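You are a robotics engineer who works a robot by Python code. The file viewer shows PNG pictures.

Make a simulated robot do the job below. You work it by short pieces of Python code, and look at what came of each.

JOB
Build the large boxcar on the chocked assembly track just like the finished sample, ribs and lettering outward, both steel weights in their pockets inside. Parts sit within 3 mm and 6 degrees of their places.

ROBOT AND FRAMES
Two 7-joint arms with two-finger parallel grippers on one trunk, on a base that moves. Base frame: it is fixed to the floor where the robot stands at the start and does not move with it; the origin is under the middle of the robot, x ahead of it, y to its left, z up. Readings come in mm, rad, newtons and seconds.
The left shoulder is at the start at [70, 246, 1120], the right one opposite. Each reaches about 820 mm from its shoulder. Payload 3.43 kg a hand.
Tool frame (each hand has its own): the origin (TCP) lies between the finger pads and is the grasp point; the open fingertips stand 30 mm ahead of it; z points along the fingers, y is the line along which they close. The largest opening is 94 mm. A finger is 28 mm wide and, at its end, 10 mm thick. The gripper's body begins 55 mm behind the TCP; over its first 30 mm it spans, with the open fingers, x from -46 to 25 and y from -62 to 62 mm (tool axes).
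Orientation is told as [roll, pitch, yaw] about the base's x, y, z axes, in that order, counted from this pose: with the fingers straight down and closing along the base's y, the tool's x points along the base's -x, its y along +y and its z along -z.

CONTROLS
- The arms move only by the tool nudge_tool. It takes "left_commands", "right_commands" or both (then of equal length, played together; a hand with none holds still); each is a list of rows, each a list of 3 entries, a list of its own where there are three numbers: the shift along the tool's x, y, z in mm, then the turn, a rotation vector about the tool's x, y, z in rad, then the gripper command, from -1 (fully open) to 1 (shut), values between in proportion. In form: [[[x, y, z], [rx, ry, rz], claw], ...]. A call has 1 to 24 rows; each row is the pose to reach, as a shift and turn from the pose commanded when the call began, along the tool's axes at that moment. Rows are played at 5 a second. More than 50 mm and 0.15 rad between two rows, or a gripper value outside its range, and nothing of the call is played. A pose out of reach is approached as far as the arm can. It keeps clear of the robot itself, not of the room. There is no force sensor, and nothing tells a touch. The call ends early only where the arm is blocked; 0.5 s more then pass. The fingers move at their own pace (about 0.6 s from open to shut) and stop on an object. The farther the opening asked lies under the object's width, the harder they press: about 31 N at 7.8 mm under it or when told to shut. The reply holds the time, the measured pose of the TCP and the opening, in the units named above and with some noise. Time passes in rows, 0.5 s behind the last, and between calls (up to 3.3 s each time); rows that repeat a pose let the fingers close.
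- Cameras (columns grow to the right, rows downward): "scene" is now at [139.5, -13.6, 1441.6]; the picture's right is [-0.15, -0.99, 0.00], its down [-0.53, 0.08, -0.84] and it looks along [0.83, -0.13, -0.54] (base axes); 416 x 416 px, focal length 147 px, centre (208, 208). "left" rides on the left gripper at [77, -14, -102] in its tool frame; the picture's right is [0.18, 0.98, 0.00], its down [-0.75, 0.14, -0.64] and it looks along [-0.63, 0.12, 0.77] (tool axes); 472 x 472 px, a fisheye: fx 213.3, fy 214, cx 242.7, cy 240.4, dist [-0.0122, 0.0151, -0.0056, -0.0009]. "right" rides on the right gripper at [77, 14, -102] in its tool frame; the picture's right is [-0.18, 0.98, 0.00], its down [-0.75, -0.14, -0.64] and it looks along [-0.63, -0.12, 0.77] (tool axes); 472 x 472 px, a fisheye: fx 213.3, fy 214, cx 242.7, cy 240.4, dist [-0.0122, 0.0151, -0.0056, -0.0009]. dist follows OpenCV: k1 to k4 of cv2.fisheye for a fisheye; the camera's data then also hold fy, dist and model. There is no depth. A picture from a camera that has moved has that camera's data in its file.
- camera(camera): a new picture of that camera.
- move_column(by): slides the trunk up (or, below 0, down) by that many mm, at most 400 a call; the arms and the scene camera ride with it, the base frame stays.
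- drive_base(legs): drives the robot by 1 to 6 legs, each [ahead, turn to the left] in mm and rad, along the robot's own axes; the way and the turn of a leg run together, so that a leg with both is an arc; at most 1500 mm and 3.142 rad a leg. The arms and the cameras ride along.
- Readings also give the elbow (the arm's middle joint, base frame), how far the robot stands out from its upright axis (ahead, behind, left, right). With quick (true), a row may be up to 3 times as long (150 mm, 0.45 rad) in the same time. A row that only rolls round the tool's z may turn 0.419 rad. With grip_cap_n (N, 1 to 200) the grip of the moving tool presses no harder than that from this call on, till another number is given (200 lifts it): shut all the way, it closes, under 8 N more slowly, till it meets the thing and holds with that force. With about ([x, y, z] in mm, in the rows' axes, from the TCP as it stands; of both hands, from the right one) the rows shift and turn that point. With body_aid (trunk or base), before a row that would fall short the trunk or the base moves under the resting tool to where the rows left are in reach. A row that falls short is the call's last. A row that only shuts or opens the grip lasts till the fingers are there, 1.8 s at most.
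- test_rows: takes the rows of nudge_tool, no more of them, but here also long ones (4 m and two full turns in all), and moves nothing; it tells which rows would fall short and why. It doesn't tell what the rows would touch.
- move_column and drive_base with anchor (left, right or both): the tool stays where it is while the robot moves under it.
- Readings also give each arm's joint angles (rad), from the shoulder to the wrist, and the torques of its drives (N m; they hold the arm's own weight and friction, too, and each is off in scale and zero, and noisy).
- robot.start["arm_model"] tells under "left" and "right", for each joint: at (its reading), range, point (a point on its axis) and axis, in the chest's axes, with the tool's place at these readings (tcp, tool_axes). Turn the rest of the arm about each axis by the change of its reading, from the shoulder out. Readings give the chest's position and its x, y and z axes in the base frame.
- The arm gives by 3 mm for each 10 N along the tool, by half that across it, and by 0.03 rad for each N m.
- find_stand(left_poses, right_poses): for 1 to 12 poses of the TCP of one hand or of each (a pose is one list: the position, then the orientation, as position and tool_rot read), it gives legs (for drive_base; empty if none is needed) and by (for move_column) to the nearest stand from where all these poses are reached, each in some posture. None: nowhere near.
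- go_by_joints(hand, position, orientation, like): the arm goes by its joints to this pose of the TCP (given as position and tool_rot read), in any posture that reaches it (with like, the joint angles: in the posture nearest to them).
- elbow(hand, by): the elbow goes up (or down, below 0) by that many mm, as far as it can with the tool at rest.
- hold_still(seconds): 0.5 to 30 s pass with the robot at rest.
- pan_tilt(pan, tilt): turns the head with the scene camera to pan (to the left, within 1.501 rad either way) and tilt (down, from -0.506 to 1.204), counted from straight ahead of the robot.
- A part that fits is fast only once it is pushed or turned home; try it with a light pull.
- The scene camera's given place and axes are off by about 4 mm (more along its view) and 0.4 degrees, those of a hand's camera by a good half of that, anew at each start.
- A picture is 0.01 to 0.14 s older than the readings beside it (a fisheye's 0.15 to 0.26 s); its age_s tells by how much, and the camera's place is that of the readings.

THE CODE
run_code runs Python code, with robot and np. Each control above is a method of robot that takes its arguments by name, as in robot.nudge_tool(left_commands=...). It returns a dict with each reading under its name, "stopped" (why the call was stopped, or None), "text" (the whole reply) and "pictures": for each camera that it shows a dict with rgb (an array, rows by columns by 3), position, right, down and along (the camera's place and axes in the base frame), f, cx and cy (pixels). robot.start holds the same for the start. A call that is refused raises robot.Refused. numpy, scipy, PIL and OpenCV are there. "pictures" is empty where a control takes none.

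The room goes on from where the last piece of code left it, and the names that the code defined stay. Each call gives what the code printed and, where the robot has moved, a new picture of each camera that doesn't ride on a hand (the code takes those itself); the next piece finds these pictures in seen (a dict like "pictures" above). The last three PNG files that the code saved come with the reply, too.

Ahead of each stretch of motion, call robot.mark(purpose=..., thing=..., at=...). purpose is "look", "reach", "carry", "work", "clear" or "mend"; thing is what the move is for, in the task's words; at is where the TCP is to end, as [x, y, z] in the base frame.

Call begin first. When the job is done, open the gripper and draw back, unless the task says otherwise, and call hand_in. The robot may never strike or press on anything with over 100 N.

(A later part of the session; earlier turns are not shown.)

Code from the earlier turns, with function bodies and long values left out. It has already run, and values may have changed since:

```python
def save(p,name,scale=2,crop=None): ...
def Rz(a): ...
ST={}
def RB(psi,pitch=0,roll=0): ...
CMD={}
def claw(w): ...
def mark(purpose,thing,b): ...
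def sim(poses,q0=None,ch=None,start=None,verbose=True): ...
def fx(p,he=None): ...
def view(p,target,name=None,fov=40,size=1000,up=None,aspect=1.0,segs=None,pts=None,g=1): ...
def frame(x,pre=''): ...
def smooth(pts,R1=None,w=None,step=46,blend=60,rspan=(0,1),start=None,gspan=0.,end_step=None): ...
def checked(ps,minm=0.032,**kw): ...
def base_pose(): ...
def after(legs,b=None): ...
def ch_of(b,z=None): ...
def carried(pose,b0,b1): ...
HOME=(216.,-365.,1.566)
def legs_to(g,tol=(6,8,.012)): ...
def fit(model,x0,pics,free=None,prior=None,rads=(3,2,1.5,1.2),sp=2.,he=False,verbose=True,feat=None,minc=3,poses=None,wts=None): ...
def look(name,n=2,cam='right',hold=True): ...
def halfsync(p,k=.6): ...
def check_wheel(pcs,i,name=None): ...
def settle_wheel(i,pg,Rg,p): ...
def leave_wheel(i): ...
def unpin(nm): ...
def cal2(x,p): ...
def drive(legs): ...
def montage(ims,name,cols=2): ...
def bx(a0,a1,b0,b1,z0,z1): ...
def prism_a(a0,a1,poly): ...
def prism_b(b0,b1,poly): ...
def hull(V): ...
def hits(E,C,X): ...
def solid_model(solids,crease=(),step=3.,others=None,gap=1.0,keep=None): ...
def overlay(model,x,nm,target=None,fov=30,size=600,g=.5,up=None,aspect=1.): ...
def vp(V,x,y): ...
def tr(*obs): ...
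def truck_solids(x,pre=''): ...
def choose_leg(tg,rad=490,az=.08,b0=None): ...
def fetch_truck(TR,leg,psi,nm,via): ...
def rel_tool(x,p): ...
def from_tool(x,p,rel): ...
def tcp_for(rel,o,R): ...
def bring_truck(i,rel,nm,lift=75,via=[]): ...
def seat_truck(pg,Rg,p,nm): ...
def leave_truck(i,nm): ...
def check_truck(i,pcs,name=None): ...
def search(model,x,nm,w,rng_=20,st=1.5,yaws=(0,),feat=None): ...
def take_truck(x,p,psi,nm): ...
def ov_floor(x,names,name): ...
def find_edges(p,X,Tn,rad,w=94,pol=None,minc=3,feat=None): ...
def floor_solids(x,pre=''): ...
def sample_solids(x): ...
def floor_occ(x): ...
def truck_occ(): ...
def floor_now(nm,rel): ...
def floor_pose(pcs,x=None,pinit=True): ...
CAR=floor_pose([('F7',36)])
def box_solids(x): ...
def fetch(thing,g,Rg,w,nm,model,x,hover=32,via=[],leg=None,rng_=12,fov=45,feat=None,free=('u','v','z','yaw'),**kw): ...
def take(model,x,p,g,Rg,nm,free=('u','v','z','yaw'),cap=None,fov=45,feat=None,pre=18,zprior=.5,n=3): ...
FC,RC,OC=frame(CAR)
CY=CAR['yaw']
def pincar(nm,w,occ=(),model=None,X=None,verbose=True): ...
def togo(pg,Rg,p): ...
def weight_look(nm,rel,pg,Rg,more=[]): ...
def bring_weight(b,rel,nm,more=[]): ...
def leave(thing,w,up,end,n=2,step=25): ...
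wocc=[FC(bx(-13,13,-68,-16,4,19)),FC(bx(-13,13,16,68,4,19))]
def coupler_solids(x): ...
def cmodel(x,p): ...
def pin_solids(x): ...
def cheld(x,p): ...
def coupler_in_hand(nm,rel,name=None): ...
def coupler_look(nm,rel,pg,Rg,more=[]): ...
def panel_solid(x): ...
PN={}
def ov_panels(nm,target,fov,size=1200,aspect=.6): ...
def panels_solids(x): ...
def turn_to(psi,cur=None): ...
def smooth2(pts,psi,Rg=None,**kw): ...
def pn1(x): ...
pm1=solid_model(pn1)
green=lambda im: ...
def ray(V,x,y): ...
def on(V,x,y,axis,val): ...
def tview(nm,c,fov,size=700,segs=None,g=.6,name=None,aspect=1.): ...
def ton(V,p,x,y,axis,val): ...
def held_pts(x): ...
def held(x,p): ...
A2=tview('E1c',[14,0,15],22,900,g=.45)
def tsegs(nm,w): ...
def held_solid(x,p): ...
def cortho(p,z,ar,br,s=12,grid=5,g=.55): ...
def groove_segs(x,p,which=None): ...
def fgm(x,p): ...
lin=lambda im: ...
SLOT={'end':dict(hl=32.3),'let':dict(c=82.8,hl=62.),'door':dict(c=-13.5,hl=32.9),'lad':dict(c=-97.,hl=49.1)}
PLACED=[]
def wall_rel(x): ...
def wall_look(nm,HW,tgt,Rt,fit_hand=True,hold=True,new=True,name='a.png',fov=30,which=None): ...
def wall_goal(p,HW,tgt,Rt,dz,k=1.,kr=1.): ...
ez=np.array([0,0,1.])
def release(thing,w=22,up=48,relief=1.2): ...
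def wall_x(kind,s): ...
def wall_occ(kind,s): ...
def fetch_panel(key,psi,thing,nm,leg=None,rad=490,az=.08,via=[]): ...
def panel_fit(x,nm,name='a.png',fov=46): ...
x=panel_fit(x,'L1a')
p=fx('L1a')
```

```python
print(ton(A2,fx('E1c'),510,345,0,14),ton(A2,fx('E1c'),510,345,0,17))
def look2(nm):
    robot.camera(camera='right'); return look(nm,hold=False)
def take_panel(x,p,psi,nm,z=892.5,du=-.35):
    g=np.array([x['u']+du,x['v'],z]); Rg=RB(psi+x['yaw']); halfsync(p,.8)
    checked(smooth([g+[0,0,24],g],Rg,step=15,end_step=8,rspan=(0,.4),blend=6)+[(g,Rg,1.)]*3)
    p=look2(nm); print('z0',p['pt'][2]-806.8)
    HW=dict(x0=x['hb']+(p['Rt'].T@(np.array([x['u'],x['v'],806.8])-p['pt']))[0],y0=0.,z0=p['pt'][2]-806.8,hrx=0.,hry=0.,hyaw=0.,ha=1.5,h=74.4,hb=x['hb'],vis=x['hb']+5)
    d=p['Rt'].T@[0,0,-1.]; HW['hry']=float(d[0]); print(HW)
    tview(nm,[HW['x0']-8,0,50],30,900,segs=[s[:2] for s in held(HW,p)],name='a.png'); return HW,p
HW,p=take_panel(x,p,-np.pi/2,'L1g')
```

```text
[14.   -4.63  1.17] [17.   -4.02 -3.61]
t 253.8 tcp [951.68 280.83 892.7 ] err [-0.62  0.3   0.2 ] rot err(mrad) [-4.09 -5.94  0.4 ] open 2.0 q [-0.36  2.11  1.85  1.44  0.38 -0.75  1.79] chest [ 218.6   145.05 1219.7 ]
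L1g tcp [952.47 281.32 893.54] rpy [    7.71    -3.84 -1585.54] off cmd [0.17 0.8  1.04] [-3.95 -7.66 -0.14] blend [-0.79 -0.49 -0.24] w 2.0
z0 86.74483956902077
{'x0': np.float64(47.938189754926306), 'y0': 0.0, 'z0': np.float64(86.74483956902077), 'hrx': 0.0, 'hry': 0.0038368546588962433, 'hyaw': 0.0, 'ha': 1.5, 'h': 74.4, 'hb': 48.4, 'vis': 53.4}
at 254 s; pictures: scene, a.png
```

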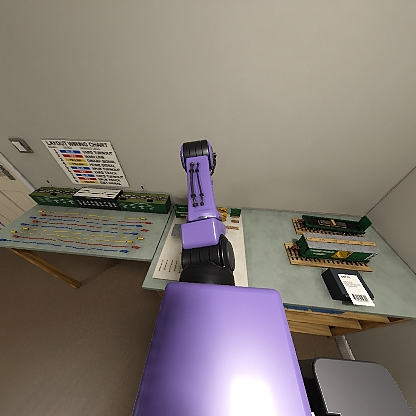

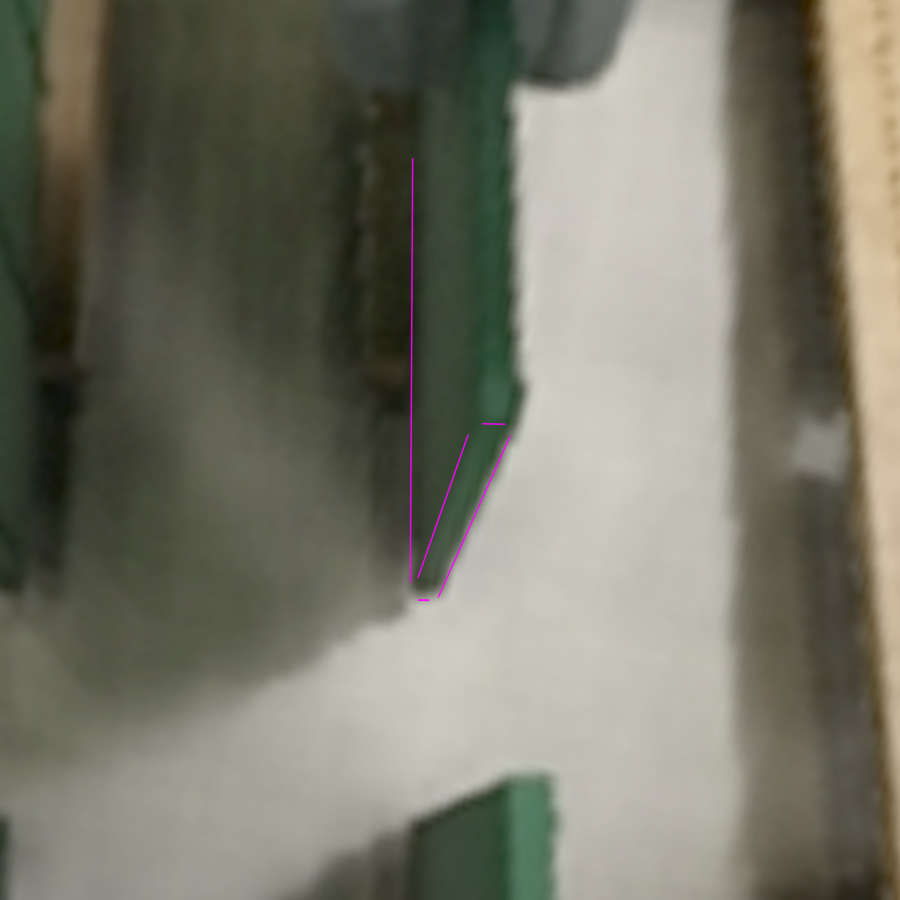

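```python
def seat_of(kind,s):
    return np.array([0,s*CAR['gb'],3.9]) if kind=='end' else np.array([s*CAR['ga'],-s*SLOT[kind]['c'],3.9])
def bring_wall(thing,kind,s,HW,psi,nm,off=(0,25,36),rot=(.25,.95),zc=None):
    tgt=seat_of(kind,s); Rt=RB(psi); c,Rh=wall_rel(HW); pg=FC(tgt)-Rt@c; mark('carry',thing,pg)
    hv=pg+RC@np.array(off,float); b0=base_pose(); cp=carried((hv,Rt,0),HOME,b0); psi_c=psi+b0[2]-HOME[2]
    p0=CMD['p']; top=np.array([p0[0],p0[1],zc or max(hv[2],HW['z0']+897)]); print('carry pose',cp[0],psi_c)
    mid=[np.r_[top[:2]+(cp[0][:2]-top[:2])*.6,top[2]]] if np.linalg.norm(cp[0][:2]-top[:2])>120 else []
    ps=smooth2([top]+mid+[cp[0]],psi_c,Rg=cp[1],rspan=rot,blend=22,start=(p0+[0,0,14],CMD['R'],1.))
    checked([(p0+[0,0,14],CMD['R'],1.)]+ps)
    p=look2(nm+'c')
    HW=fit(held,HW,[(nm+'c',None)],free=['x0','y0','hrx','hyaw'],prior={'x0':1.5,'hyaw':.006,'hrx':.01},rads=(2,1.5,1.2,1.),sp=1.,minc=1.5)
    tview(nm+'c',[HW['x0']-8,0,50],30,800,segs=[s_[:2] for s_ in held(HW,p)],name='b.png')
    return HW,tgt,Rt
print(carried((FC([-38.25,-72,126]),RB(CY-np.pi/2),0),HOME,base_pose())[0])
HW,tgt,Rt=bring_wall('ladder panel','lad',-1,HW,CY-np.pi/2,'L1',off=(-2,25,37))
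```

```text
[897.19 -15.22 977.66]
carry pose [895.23 -14.63 979.49] -1.6389692993106766
t 256.5 tcp [895.38 -11.52 979.3 ] err [ 0.16  3.1  -0.19] rot err(mrad) [-2.46 -6.85  2.98] open 2.0 q [ 0.33  2.33  0.84  1.53  0.56 -0.92  1.18] chest [ 218.67  146.39 1217.2 ]
L1c tcp [895.99 -11.26 979.94] rpy [    7.03    -2.4  -1635.15] off cmd [0.77 3.36 0.45] [-2.86 -6.85  3.83] blend [-0.61 -0.26 -0.04] w 2.0
x0=47.59(0.17) y0=-0.6450(0.1141) hrx=0.0066(0.0024) hyaw=0.0031(0.0039)
  n [170] med|r| [0.13]
at 257 s; pictures: scene, b.png
```

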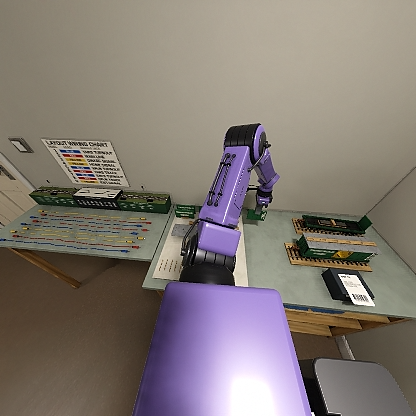

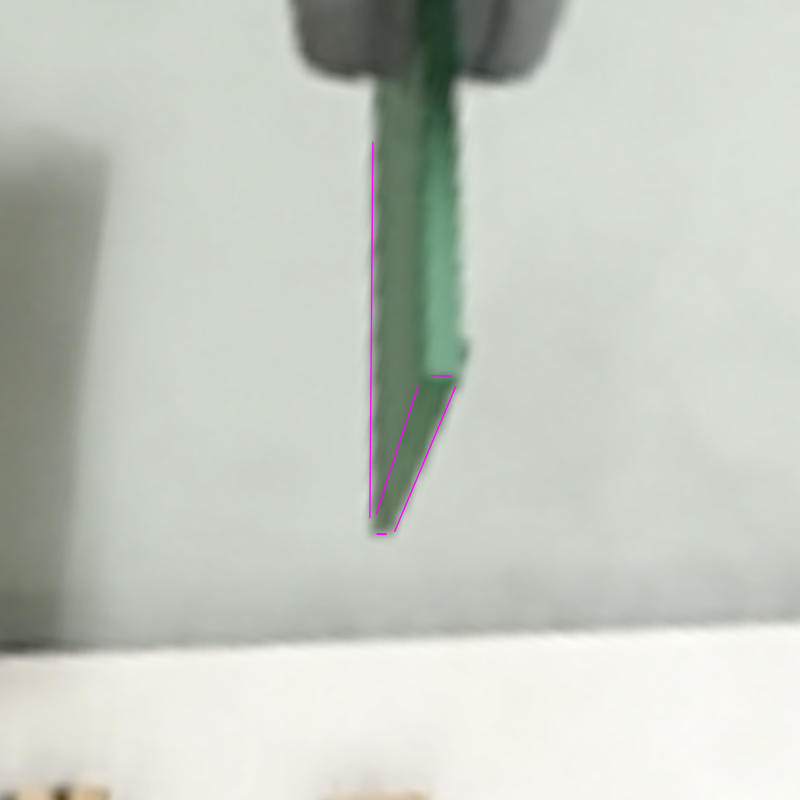

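```python
drive(legs_to(np.array(HOME)))
p,HW=wall_look('L1p',HW,tgt,Rt,fit_hand=False,fov=44)
```

```text
base [217.521, -364.651, 1.552] planned [220.874, -364.963, 1.561] legs [[-511.371, -0.028]] tcp [ 889.95 -548.17  980.1 ]
L1p tcp [ 889.99 -549.23  981.05] rpy [    4.51    -0.78 -1677.08] off cmd [ 0.72 -0.33  0.52] [-0.46 -4.28 -1.36] blend [-0.05 -0.05  0.45] w 2.0
u=933.78(0.05) v=-473.20(0.11) z=852.54(0.26) yaw=-0.0928(0.0009)
  n [555] med|r| [0.19]
near tip [-36.16 -32.24  41.73] far tip [ -37.77 -129.03   41.43] top mid [-36.82 -80.86 115.98] | bottom centre - seat [ 1.28 16.36 37.68]
at 260 s; pictures: scene, a.png
```

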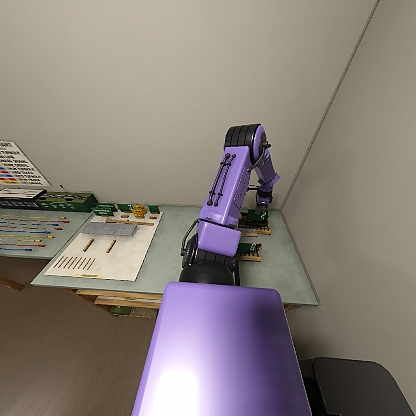

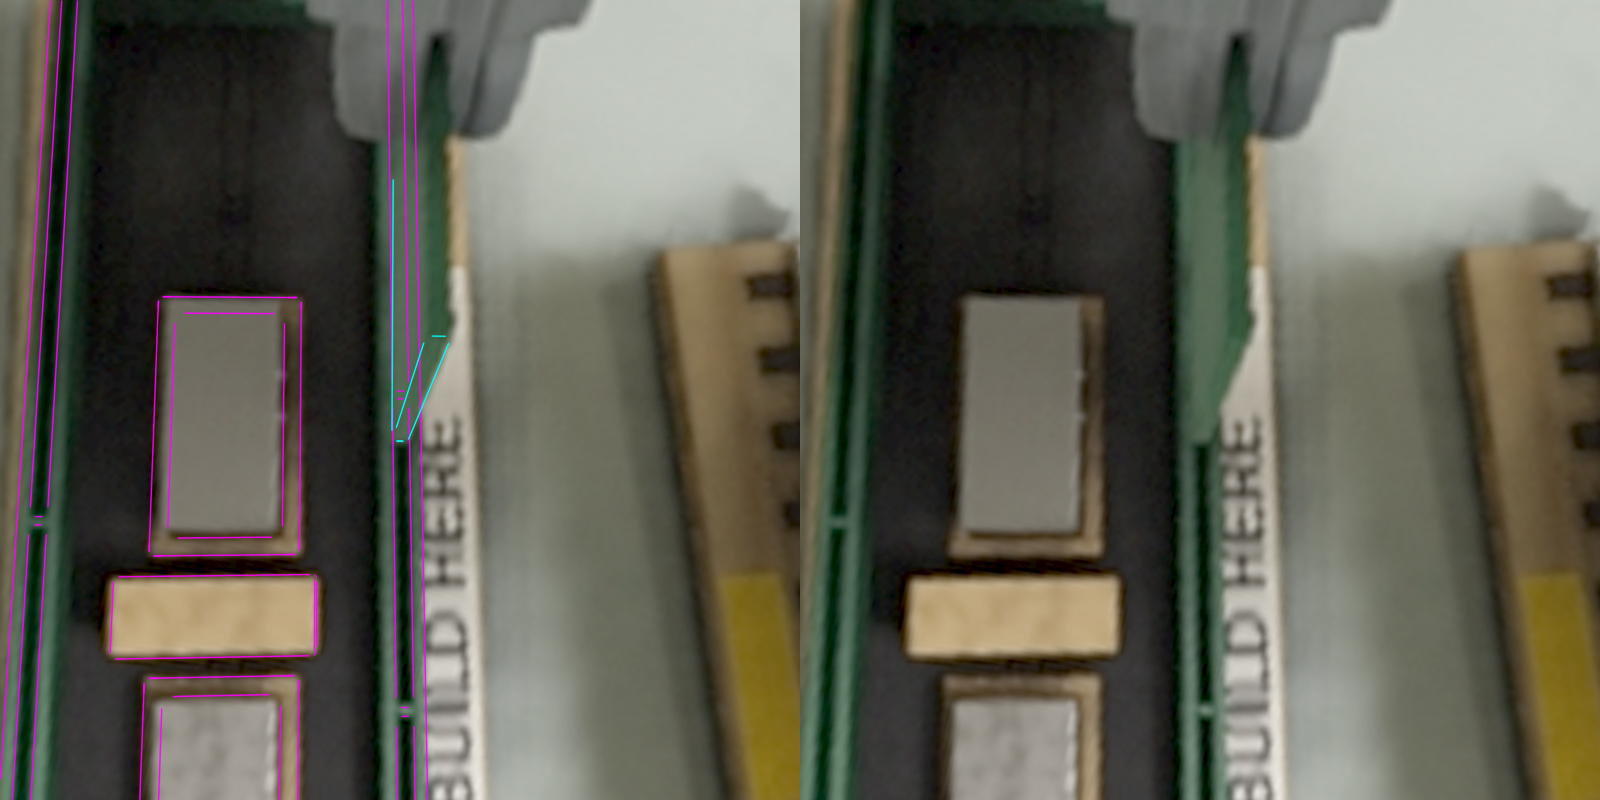

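```python
def approach(p,HW,tgt,Rt,nm,dz=13.4,fov=24):
    pg,Rg=wall_goal(p,HW,tgt,Rt,dz)
    checked(smooth([pg+[0,0,10],pg],Rg,step=16,end_step=5,rspan=(0,.7),blend=6))
    return wall_look(nm,HW,tgt,Rt,fit_hand=False,fov=fov)[0]
p=approach(p,HW,tgt,Rt,'L1q')
```

```text
move [ -1.48 -16.09 -24.28] turn [-3.07 -2.04 16.62]
t 261.2 tcp [ 888.22 -563.29  956.2 ] err [ 1.88  1.5  -0.05] rot err(mrad) [-2.48 -3.52 -3.88] open 2.0 q [ 0.41  2.28  0.76  1.48  0.57 -0.89  1.13] chest [ 218.73 -366.37 1217.3 ]
L1q tcp [ 888.25 -563.65  956.34] rpy [    5.87    -4.75 -1662.77] off cmd [1.92 1.14 0.09] [-1.22 -3.5  -3.66] blend [-0.23  0.32  0.36] w 2.0
u=934.85(0.05) v=-472.67(0.11) z=851.55(0.23) yaw=-0.0946(0.0010)
  n [483] med|r| [0.18]
near tip [-38.05 -47.79  17.82] far tip [ -38.1  -144.59   17.91] top mid [-38.02 -96.13  92.26] | bottom centre - seat [ 0.18  0.81 13.96]
at 262 s; pictures: scene, a.png
```

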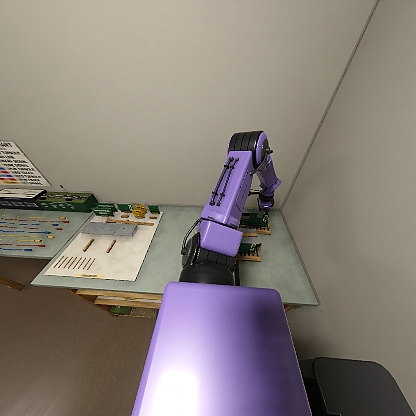

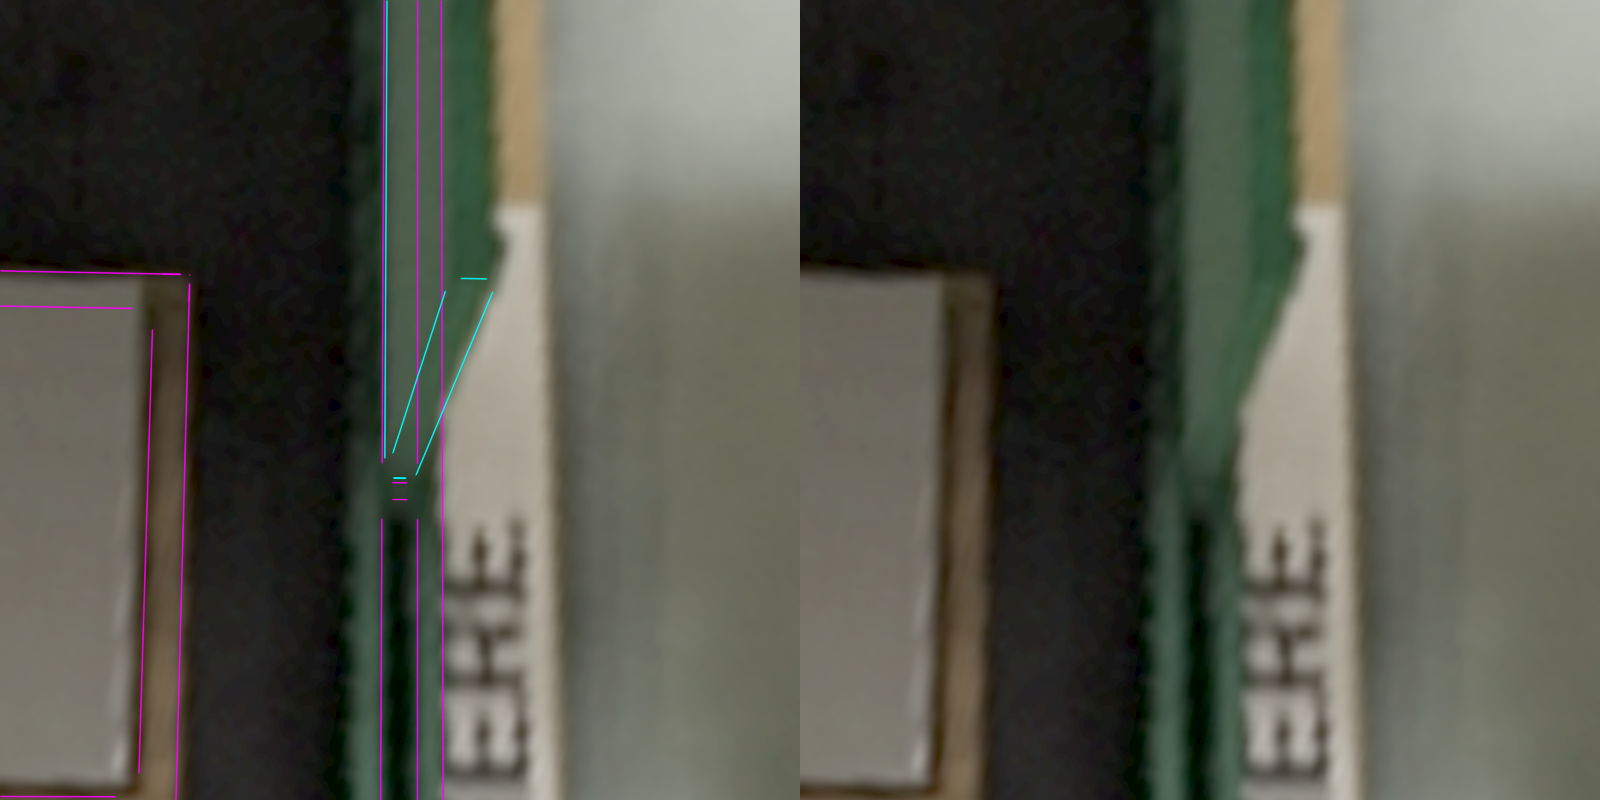

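```python
def enter(p,HW,tgt,Rt,nm,dz=8.4,k=1.):
    pg,Rg=wall_goal(p,HW,tgt,Rt,dz,k=k,kr=0)
    checked([(pg+ez*(12.2-dz),Rg,1.),(pg+ez*(11.2-dz),Rg,1.),(pg,Rg,1.)])
    p=wall_look(nm,HW,tgt,Rt,fit_hand=False,fov=22)[0]; print(ST['right_joint torques']); return p
print(ST['right_joint torques'])
p=enter(p,HW,tgt,Rt,'L1r')
```

```text
[-6.6, 19.05, -1.4, -3.71, 0.1, -0.04, -0.01]
move [-0.18 -0.81 -5.56] turn [0. 0. 0.]
t 262.7 tcp [ 886.85 -565.96  949.1 ] err [ 0.77 -0.39 -1.59] rot err(mrad) [-2.48 -3.52 -3.88] open 2.0 q [ 0.43  2.27  0.74  1.48  0.57 -0.88  1.12] chest [ 218.4  -366.22 1217.4 ]
L1r tcp [ 887.69 -565.99  949.35] rpy [    4.88    -4.81 -1664.31] off cmd [ 1.6  -0.41 -1.34] [-1.19 -2.51 -5.2 ] blend [-1.25  0.67  0.55] w 2.0
u=934.82(0.05) v=-473.78(0.10) z=851.19(0.22) yaw=-0.0944(0.0010)
  n [469] med|r| [0.2]
near tip [-38.49 -49.07  11.19] far tip [ -38.71 -145.86   11.28] top mid [-38.48 -97.39  85.64] | bottom centre - seat [-0.35 -0.46  7.34]
[-6.36, 18.9, -1.64, -3.95, 0.08, 0.07, -0.05]
at 263 s; pictures: scene, a.png
```

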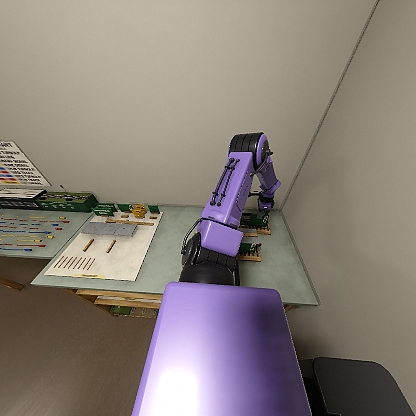

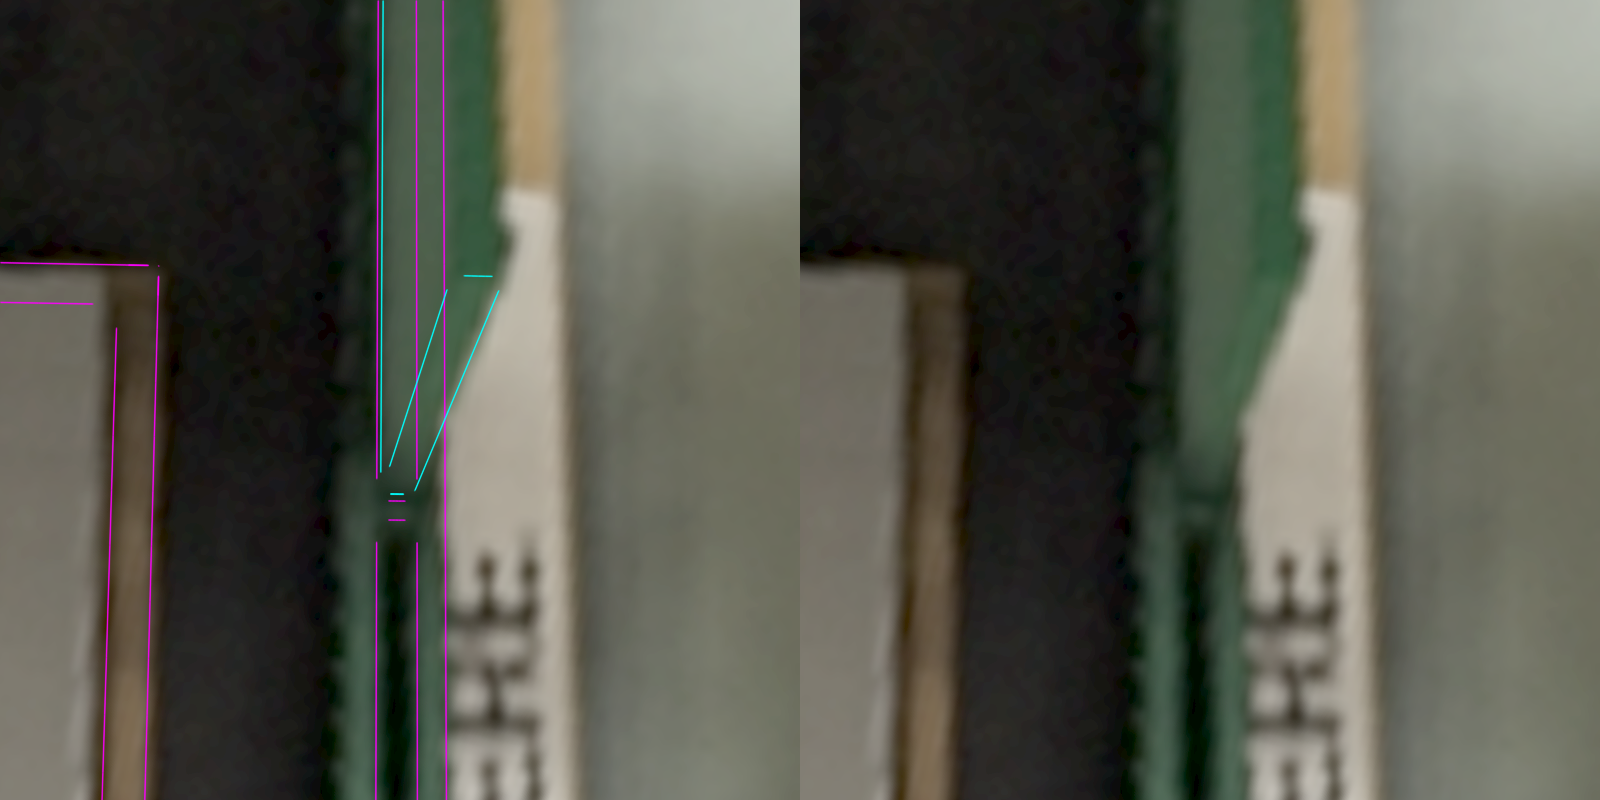

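```python
def seat(thing,p,HW,tgt,Rt,nm,over=1.2):
    pg,Rg=wall_goal(p,HW,tgt,Rt,-over,k=.6,kr=0); mark('work',thing,pg); d=CMD['p'][2]-pg[2]
    checked([(pg+ez*d*f,Rg,1.) for f in(.58,.24,0)])
    p=wall_look(nm,HW,tgt,Rt,fit_hand=False,fov=22)[0]; print(ST['right_joint torques']); return p
p=seat('ladder panel',p,HW,tgt,Rt,'L1s')
```

```text
move [ 0.21  0.28 -8.54] turn [0. 0. 0.]
t 264.1 tcp [ 886.62 -565.8   942.3 ] err [ 0.3  -0.48  0.15] rot err(mrad) [-2.48 -3.52 -3.88] open 2.0 q [ 0.45  2.25  0.73  1.47  0.57 -0.86  1.11] chest [ 218.65 -366.48 1217.4 ]
L1s tcp [ 887.06 -566.12  942.83] rpy [    4.79    -5.49 -1662.37] off cmd [ 0.74 -0.8   0.68] [-1.87 -2.37 -3.26] blend [-0.54  0.3  -0.03] w 2.0
u=933.98(0.05) v=-473.88(0.10) z=852.04(0.21) yaw=-0.0923(0.0010)
  n [453] med|r| [0.19]
near tip [-38.49 -49.05   3.78] far tip [ -38.72 -145.85    3.94] top mid [-38.47 -97.33  78.26] | bottom centre - seat [-0.35 -0.45 -0.04]
[-6.57, 18.18, -1.4, -3.32, 0.11, -0.02, 0.02]
at 265 s; pictures: scene, a.png
```

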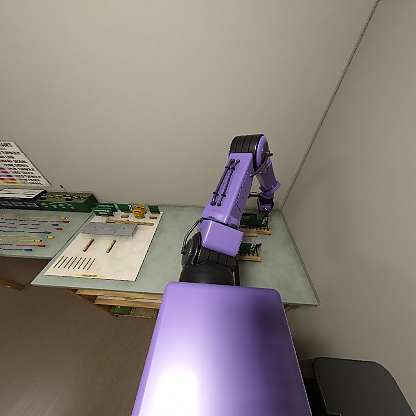

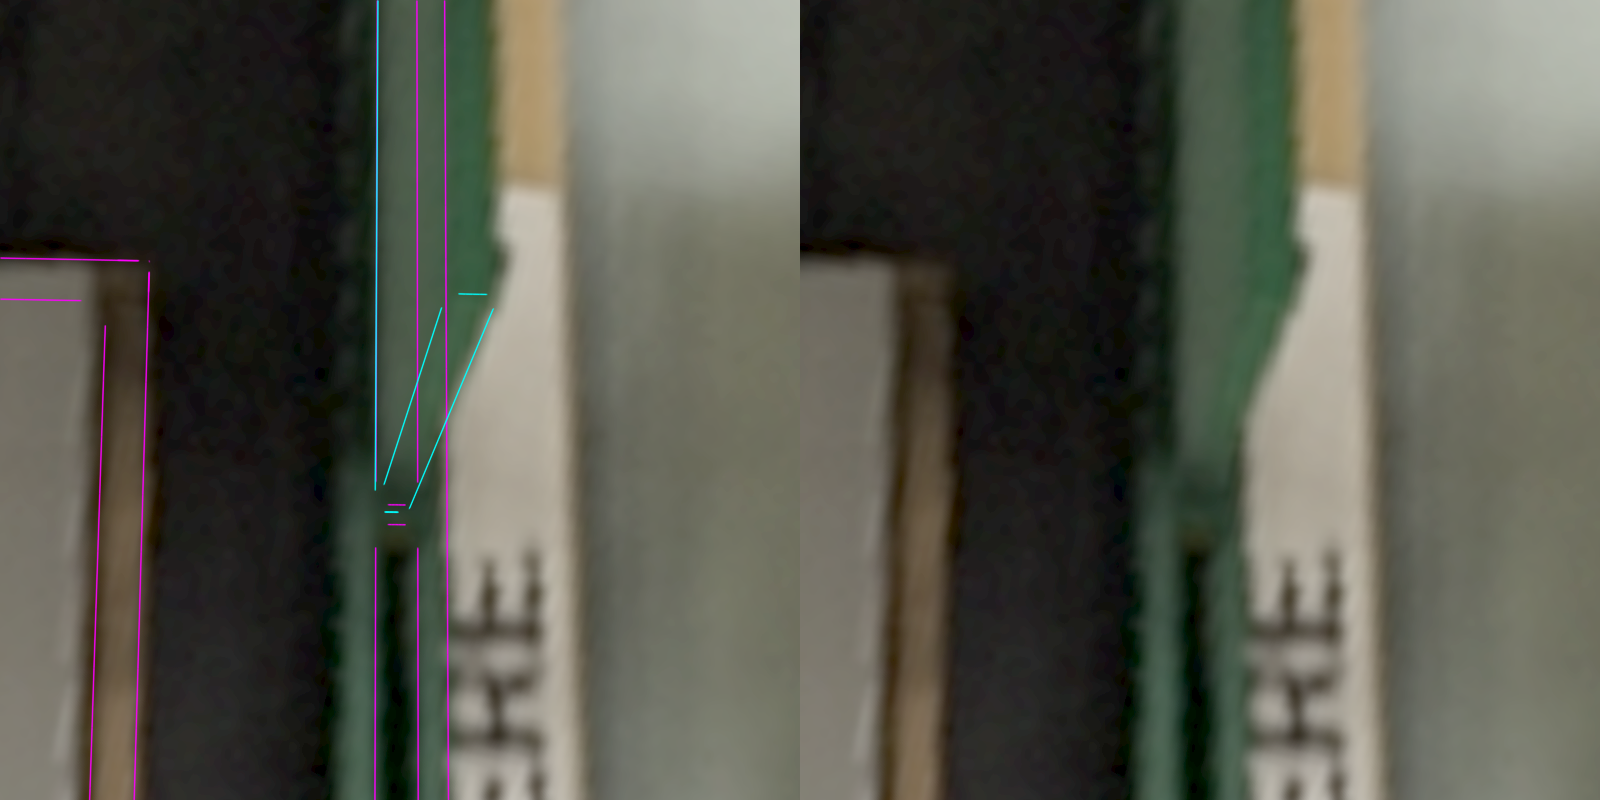

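```python
def done_wall(thing,kind,s,nm,up=44,relief=.6):
    release(thing,up=up,relief=relief); PLACED.append(wall_occ(kind,s))
    p=look2(nm); p=pincar(nm,p['w'],wocc+PLACED,model=fgm); x0=wall_x(kind,s)
    x=fit(pm1,x0,[(nm,p['w'])],free=['ry'],rads=(3,2,1.2),sp=1.5)
    c=np.array([x['u'],x['v'],x['z']+45])+p['Rt'][:,0]*8
    montage([overlay(pm1,x,nm,target=c,fov=56,size=750,up=-p['Rt'][:,0],g=.5),view(p,c,None,56,750,up=-p['Rt'][:,0],g=.5)],'c.png'); return x
done_wall('ladder panel','lad',-1,'L1d')
pL=fx('L1a'); xl=dict(PN['letf'],u=952.,v=414.)
print(on(view(pL,[975,425,808],None,40,900,up=[0,1,0]),265,853,2,881.2),on(view(pL,[975,425,808],None,40,900,up=[0,1,0]),645,857,2,881.2))
```

```text
t 266.4 tcp [ 885.67 -565.56  985.4 ] err [-0.66 -0.24 -1.35] rot err(mrad) [-4.56 -4.34 -3.87] open 21.9 q [ 0.36  2.34  0.79  1.51  0.56 -0.94  1.15] chest [ 218.34 -366.44 1217.3 ]
L1d tcp [ 885.58 -565.63  986.27] rpy [    6.65    -5.52 -1662.67] off cmd [-0.74 -0.31 -0.48] [-2.06 -4.21 -3.55] blend [ 0.08  0.07 -0.27] w 21.9
u=933.19(0.06) v=-473.21(0.11) z=854.91(0.28) yaw=-0.0922(0.0010)
  n [501] med|r| [0.18]
ry=-0.0559(0.0013)
  n [149] med|r| [0.3]
[952.1 354.  881.2] [996.5  353.54 881.2 ]
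at 266 s; pictures: scene, c.png
```

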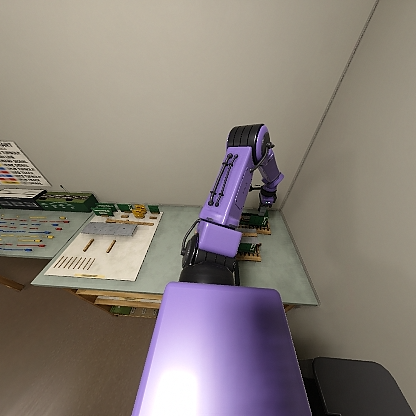

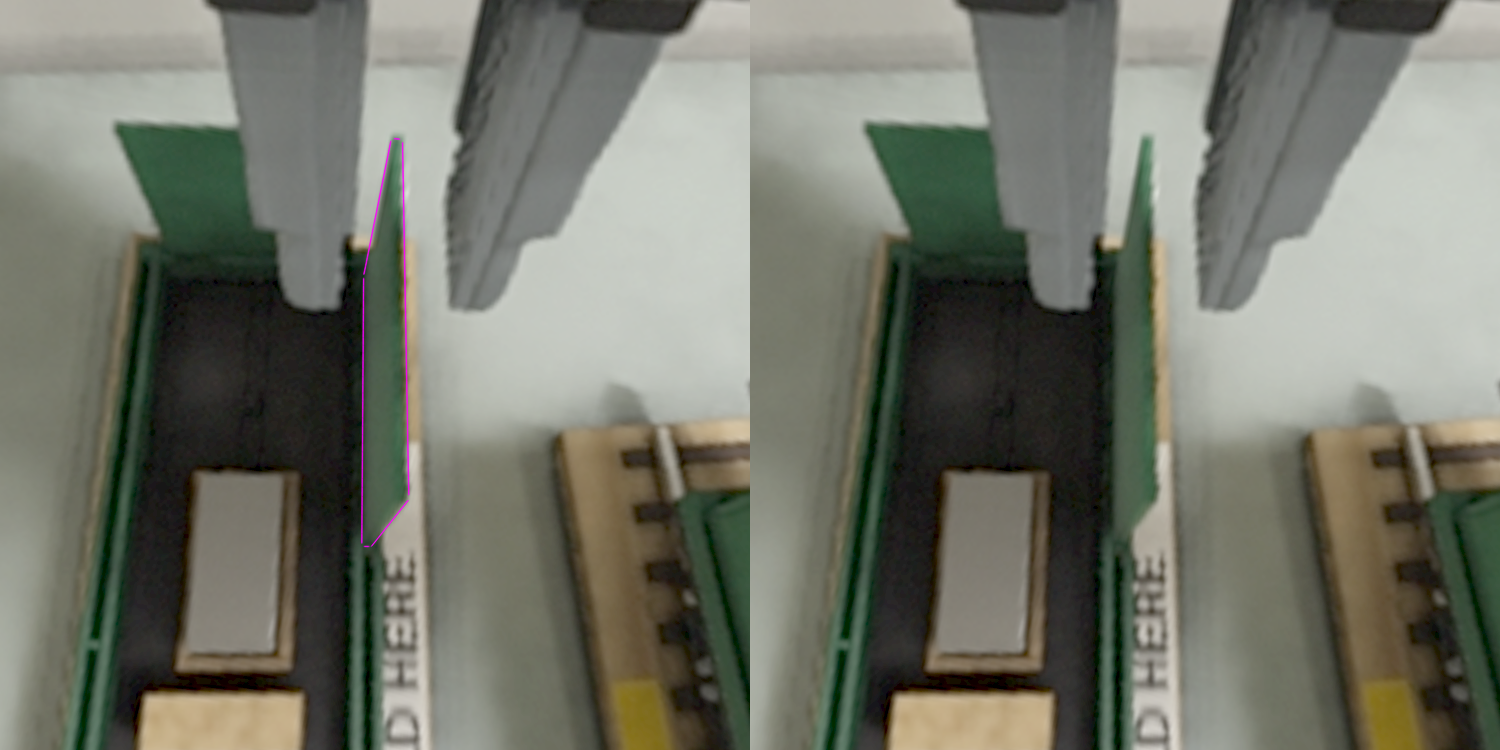

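```python
ims=[]
for nm,c,f in [('E1',[870,190,815],40),('T1',[850,170,815],36),('K2',[850,170,815],40),('R3',[850,170,815],24),('H2',[830,440,815],40),('C1',[830,440,815],50)]:
    ims.append(view(fx(nm),c,None,f,650,g=.4))
montage(ims,'a.png',cols=3)
```

```text
at 266 s; pictures: a.png
```

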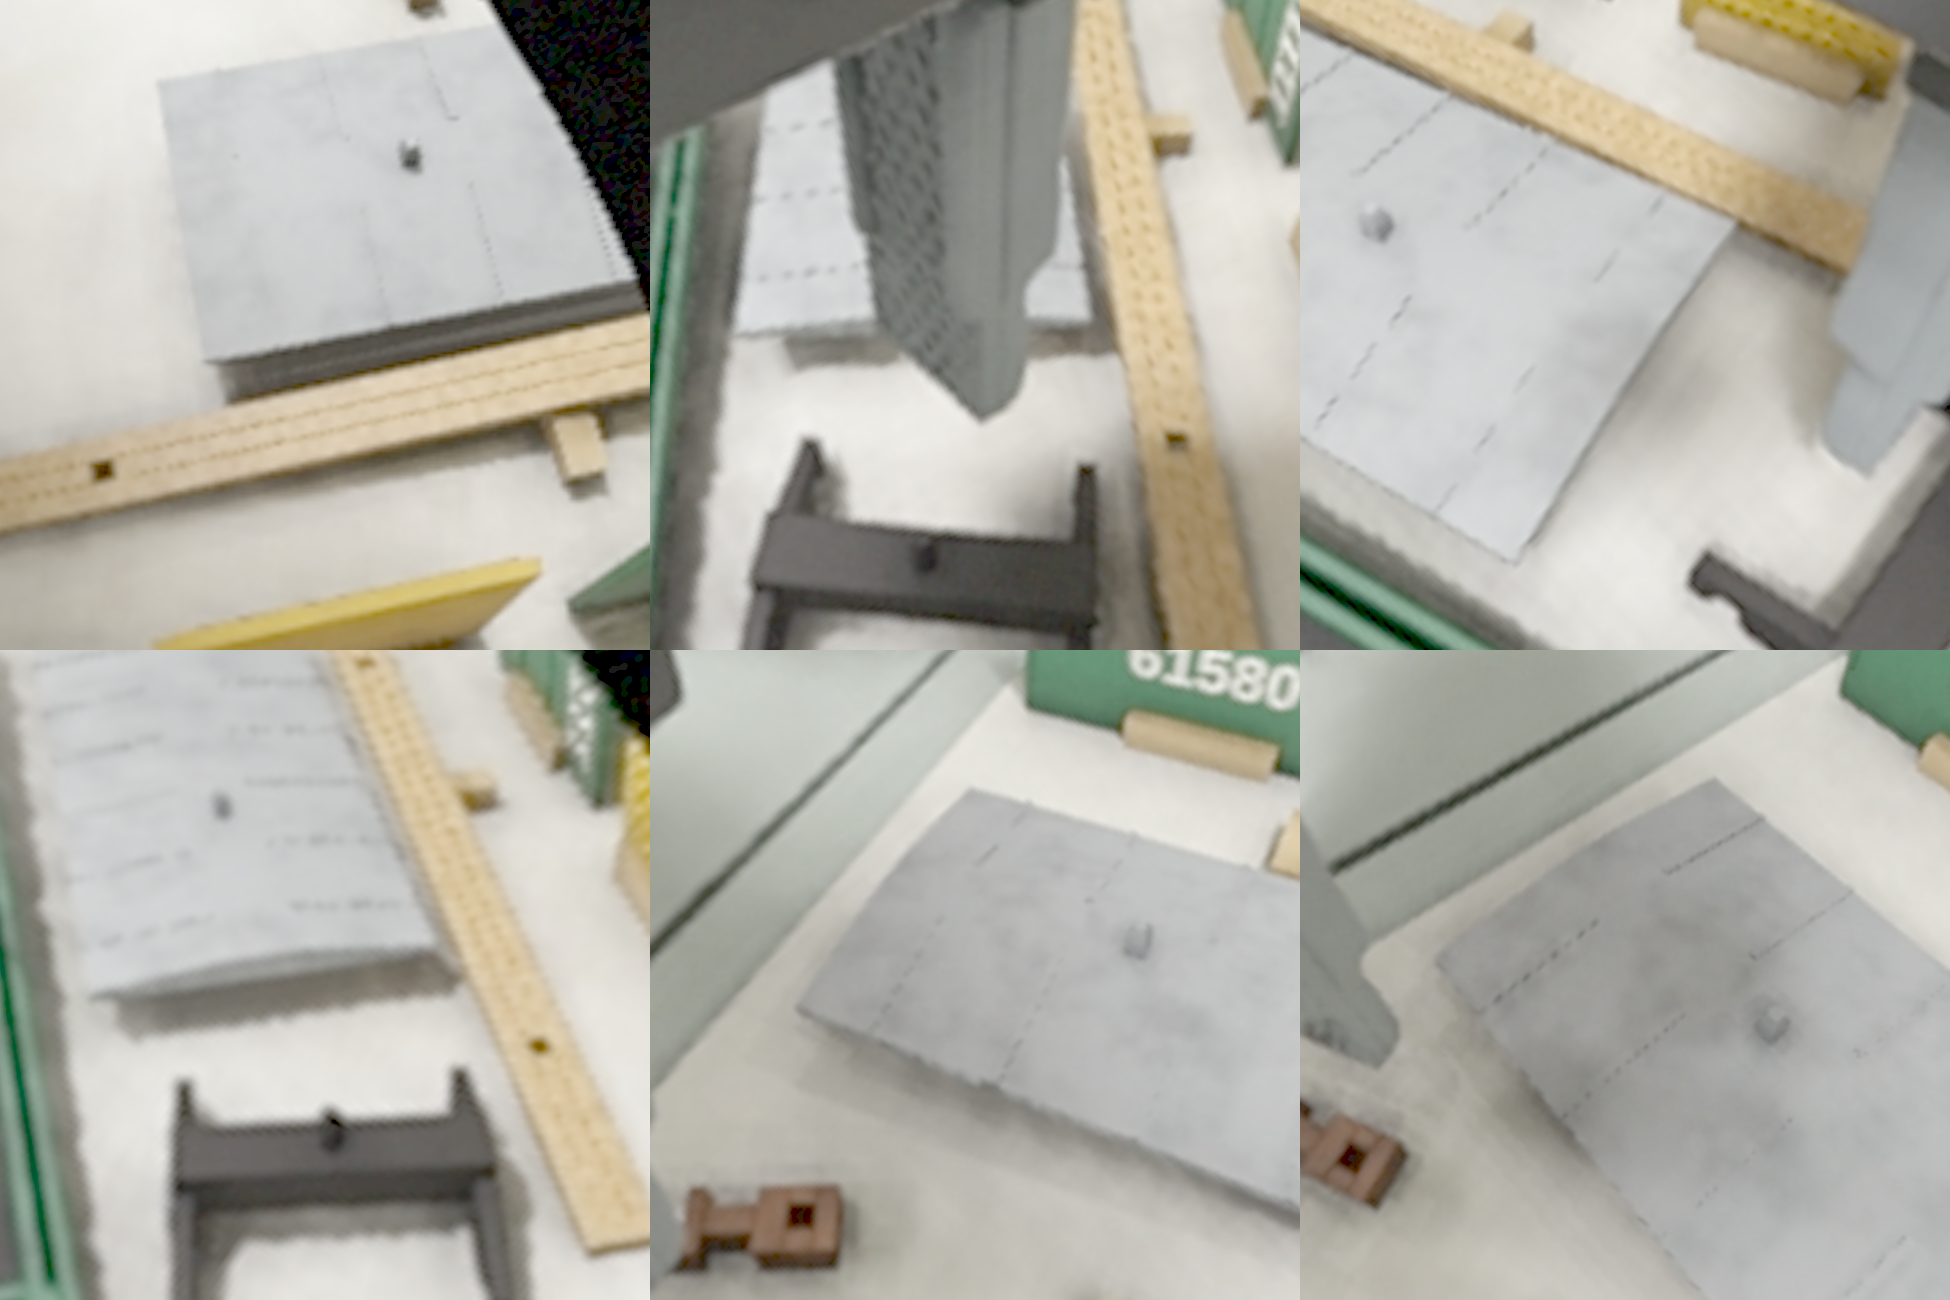

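```python
def look2(nm): return look(nm,hold=False)
PN['letf'].update(u=954.2,v=415.3); PN['letb'].update(u=998.7,v=414.9)
x=dict(PN['letf']); g=np.array([x['u']-1.5,x['v'],892.]); lg=choose_leg(g); b1=after([lg]); st=carried((CMD['p'],CMD['R'],CMD['g']),base_pose(),b1); print(st[0])
o=sim(smooth2([g+[0,0,44]],np.pi/2-.012,w=22,rspan=(0,.9),end_step=15,start=st),ch=ch_of(b1),start=st); print(len(o))
```

```text
leg [660.0, 0.025] radius 488 az 0.10
[894.74 111.41 986.75]
sim end q [ 0.58  2.18  1.54  1.51 -0.53 -0.97 -0.72] elbow [ 722.63  288.51 1335.16] min elbow z 1335 max err 0.0 min margin 0.16
25
at 266 s; pictures: none, as the robot has not moved
```

```python
x,p=fetch_panel('letf',np.pi/2,'lettered panel','N1a',leg=lg)
x=panel_fit(x,'N1a',fov=54); view(p,[978,405,810],'b.png',30,800,up=[0,1,0],g=.4);
```

```text
base [226.296, 298.232, 1.566] planned [221.996, 293.535, 1.578] legs [[660.0, 0.025]] tcp [897.13 108.14 986.2 ]
t 276.2 tcp [951.82 414.42 933.6 ] err [-0.88 -0.88 -2.4 ] rot err(mrad) [-1.07 -4.99 -4.79] open 21.9 q [ 0.59  2.19  1.54  1.54 -0.56 -0.96 -0.7 ] chest [ 226.38  298.35 1218.3 ]
N1a tcp [951.79 414.02 933.83] rpy [  -3.23    2.55 1555.13] off cmd [-0.91 -1.28 -2.17] [-2.6  -3.19 -3.66] blend [-0.17  0.36  0.57] w 21.9
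search [409.04   0.     0.     0.  ]
u=954.73(0.13) v=416.81(0.37) yaw=-0.0108(0.0017) ry=-0.0412(0.0020)
  n [220] med|r| [0.21]
at 277 s; pictures: scene, a.png, b.png
```

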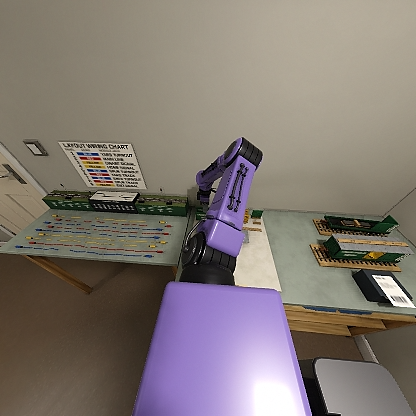

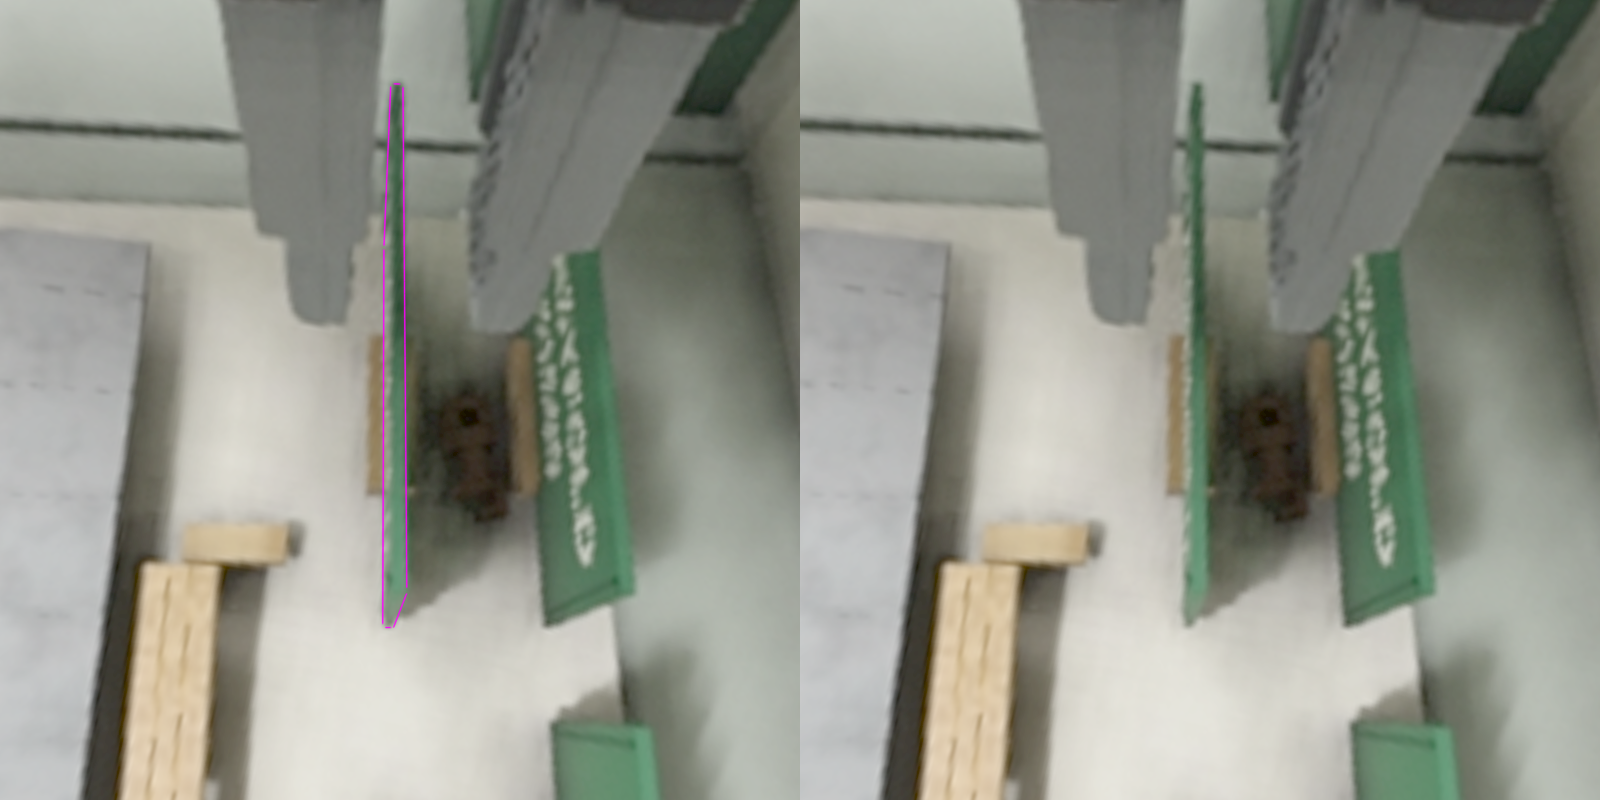

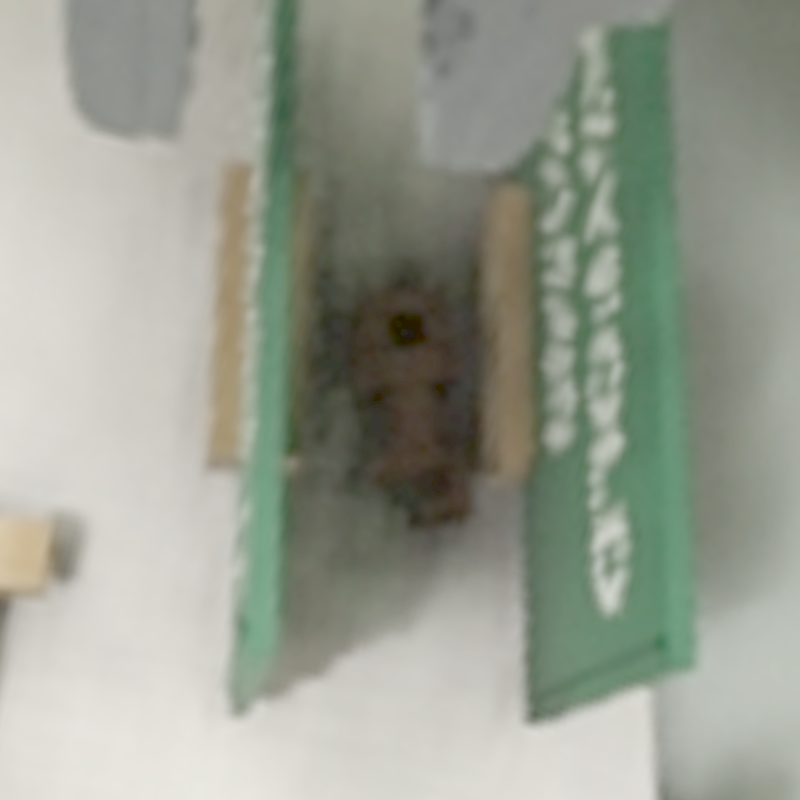

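```python
HW,p=take_panel(x,p,np.pi/2,'N1g',du=-.1)
assert 1<p['w']<3.5
HW.update(y0=-.6,hrx=.0066,hyaw=.003)
HW,tgt,Rt=bring_wall('lettered panel','let',1,HW,CY-np.pi/2,'N1',off=(0,25,37),rot=(.2,1.))
```

```text
t 278.8 tcp [956.43 417.05 892.1 ] err [ 1.81  0.24 -0.4 ] rot err(mrad) [ 0.96 -3.01 -6.01] open 1.6 q [ 0.61  2.08  1.47  1.47 -0.58 -0.89 -0.73] chest [ 225.89  297.65 1218.3 ]
N1g tcp [956.28 417.22 892.4 ] rpy [  -1.4     0.39 1555.51] off cmd [ 1.65  0.41 -0.1 ] [-0.4  -1.39 -4.5 ] blend [ 0.16 -0.17  0.3 ] w 1.6
z0 85.59507196365064
{'x0': np.float64(61.69783371808867), 'y0': 0.0, 'z0': np.float64(85.59507196365064), 'hrx': 0.0, 'hry': -0.0003853304939615677, 'hyaw': 0.0, 'ha': 1.5, 'h': 74.4, 'hb': 61.3, 'vis': 66.3}
carry pose [978.83 128.51 978.14] -1.6619860817920638
t 285.2 tcp [980.55 129.23 978.3 ] err [1.72 0.72 0.16] rot err(mrad) [-0.27 -2.99  3.99] open 1.6 q [ 0.49  2.14  0.75  1.11  0.58 -1.15  1.4 ] chest [ 226.44  298.56 1217.4 ]
N1c tcp [980.98 129.69 978.65] rpy [    6.06     1.42 -1661.64] off cmd [2.15 1.18 0.52] [ 0.87 -6.17  0.35] blend [-0.43 -0.45  0.25] w 1.6
x0=61.76(0.16) y0=-0.7054(0.1262) hrx=-0.0033(0.0029) hyaw=0.0015(0.0034)
  n [198] med|r| [0.13]
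at 285 s; pictures: scene, a.png, b.png
```

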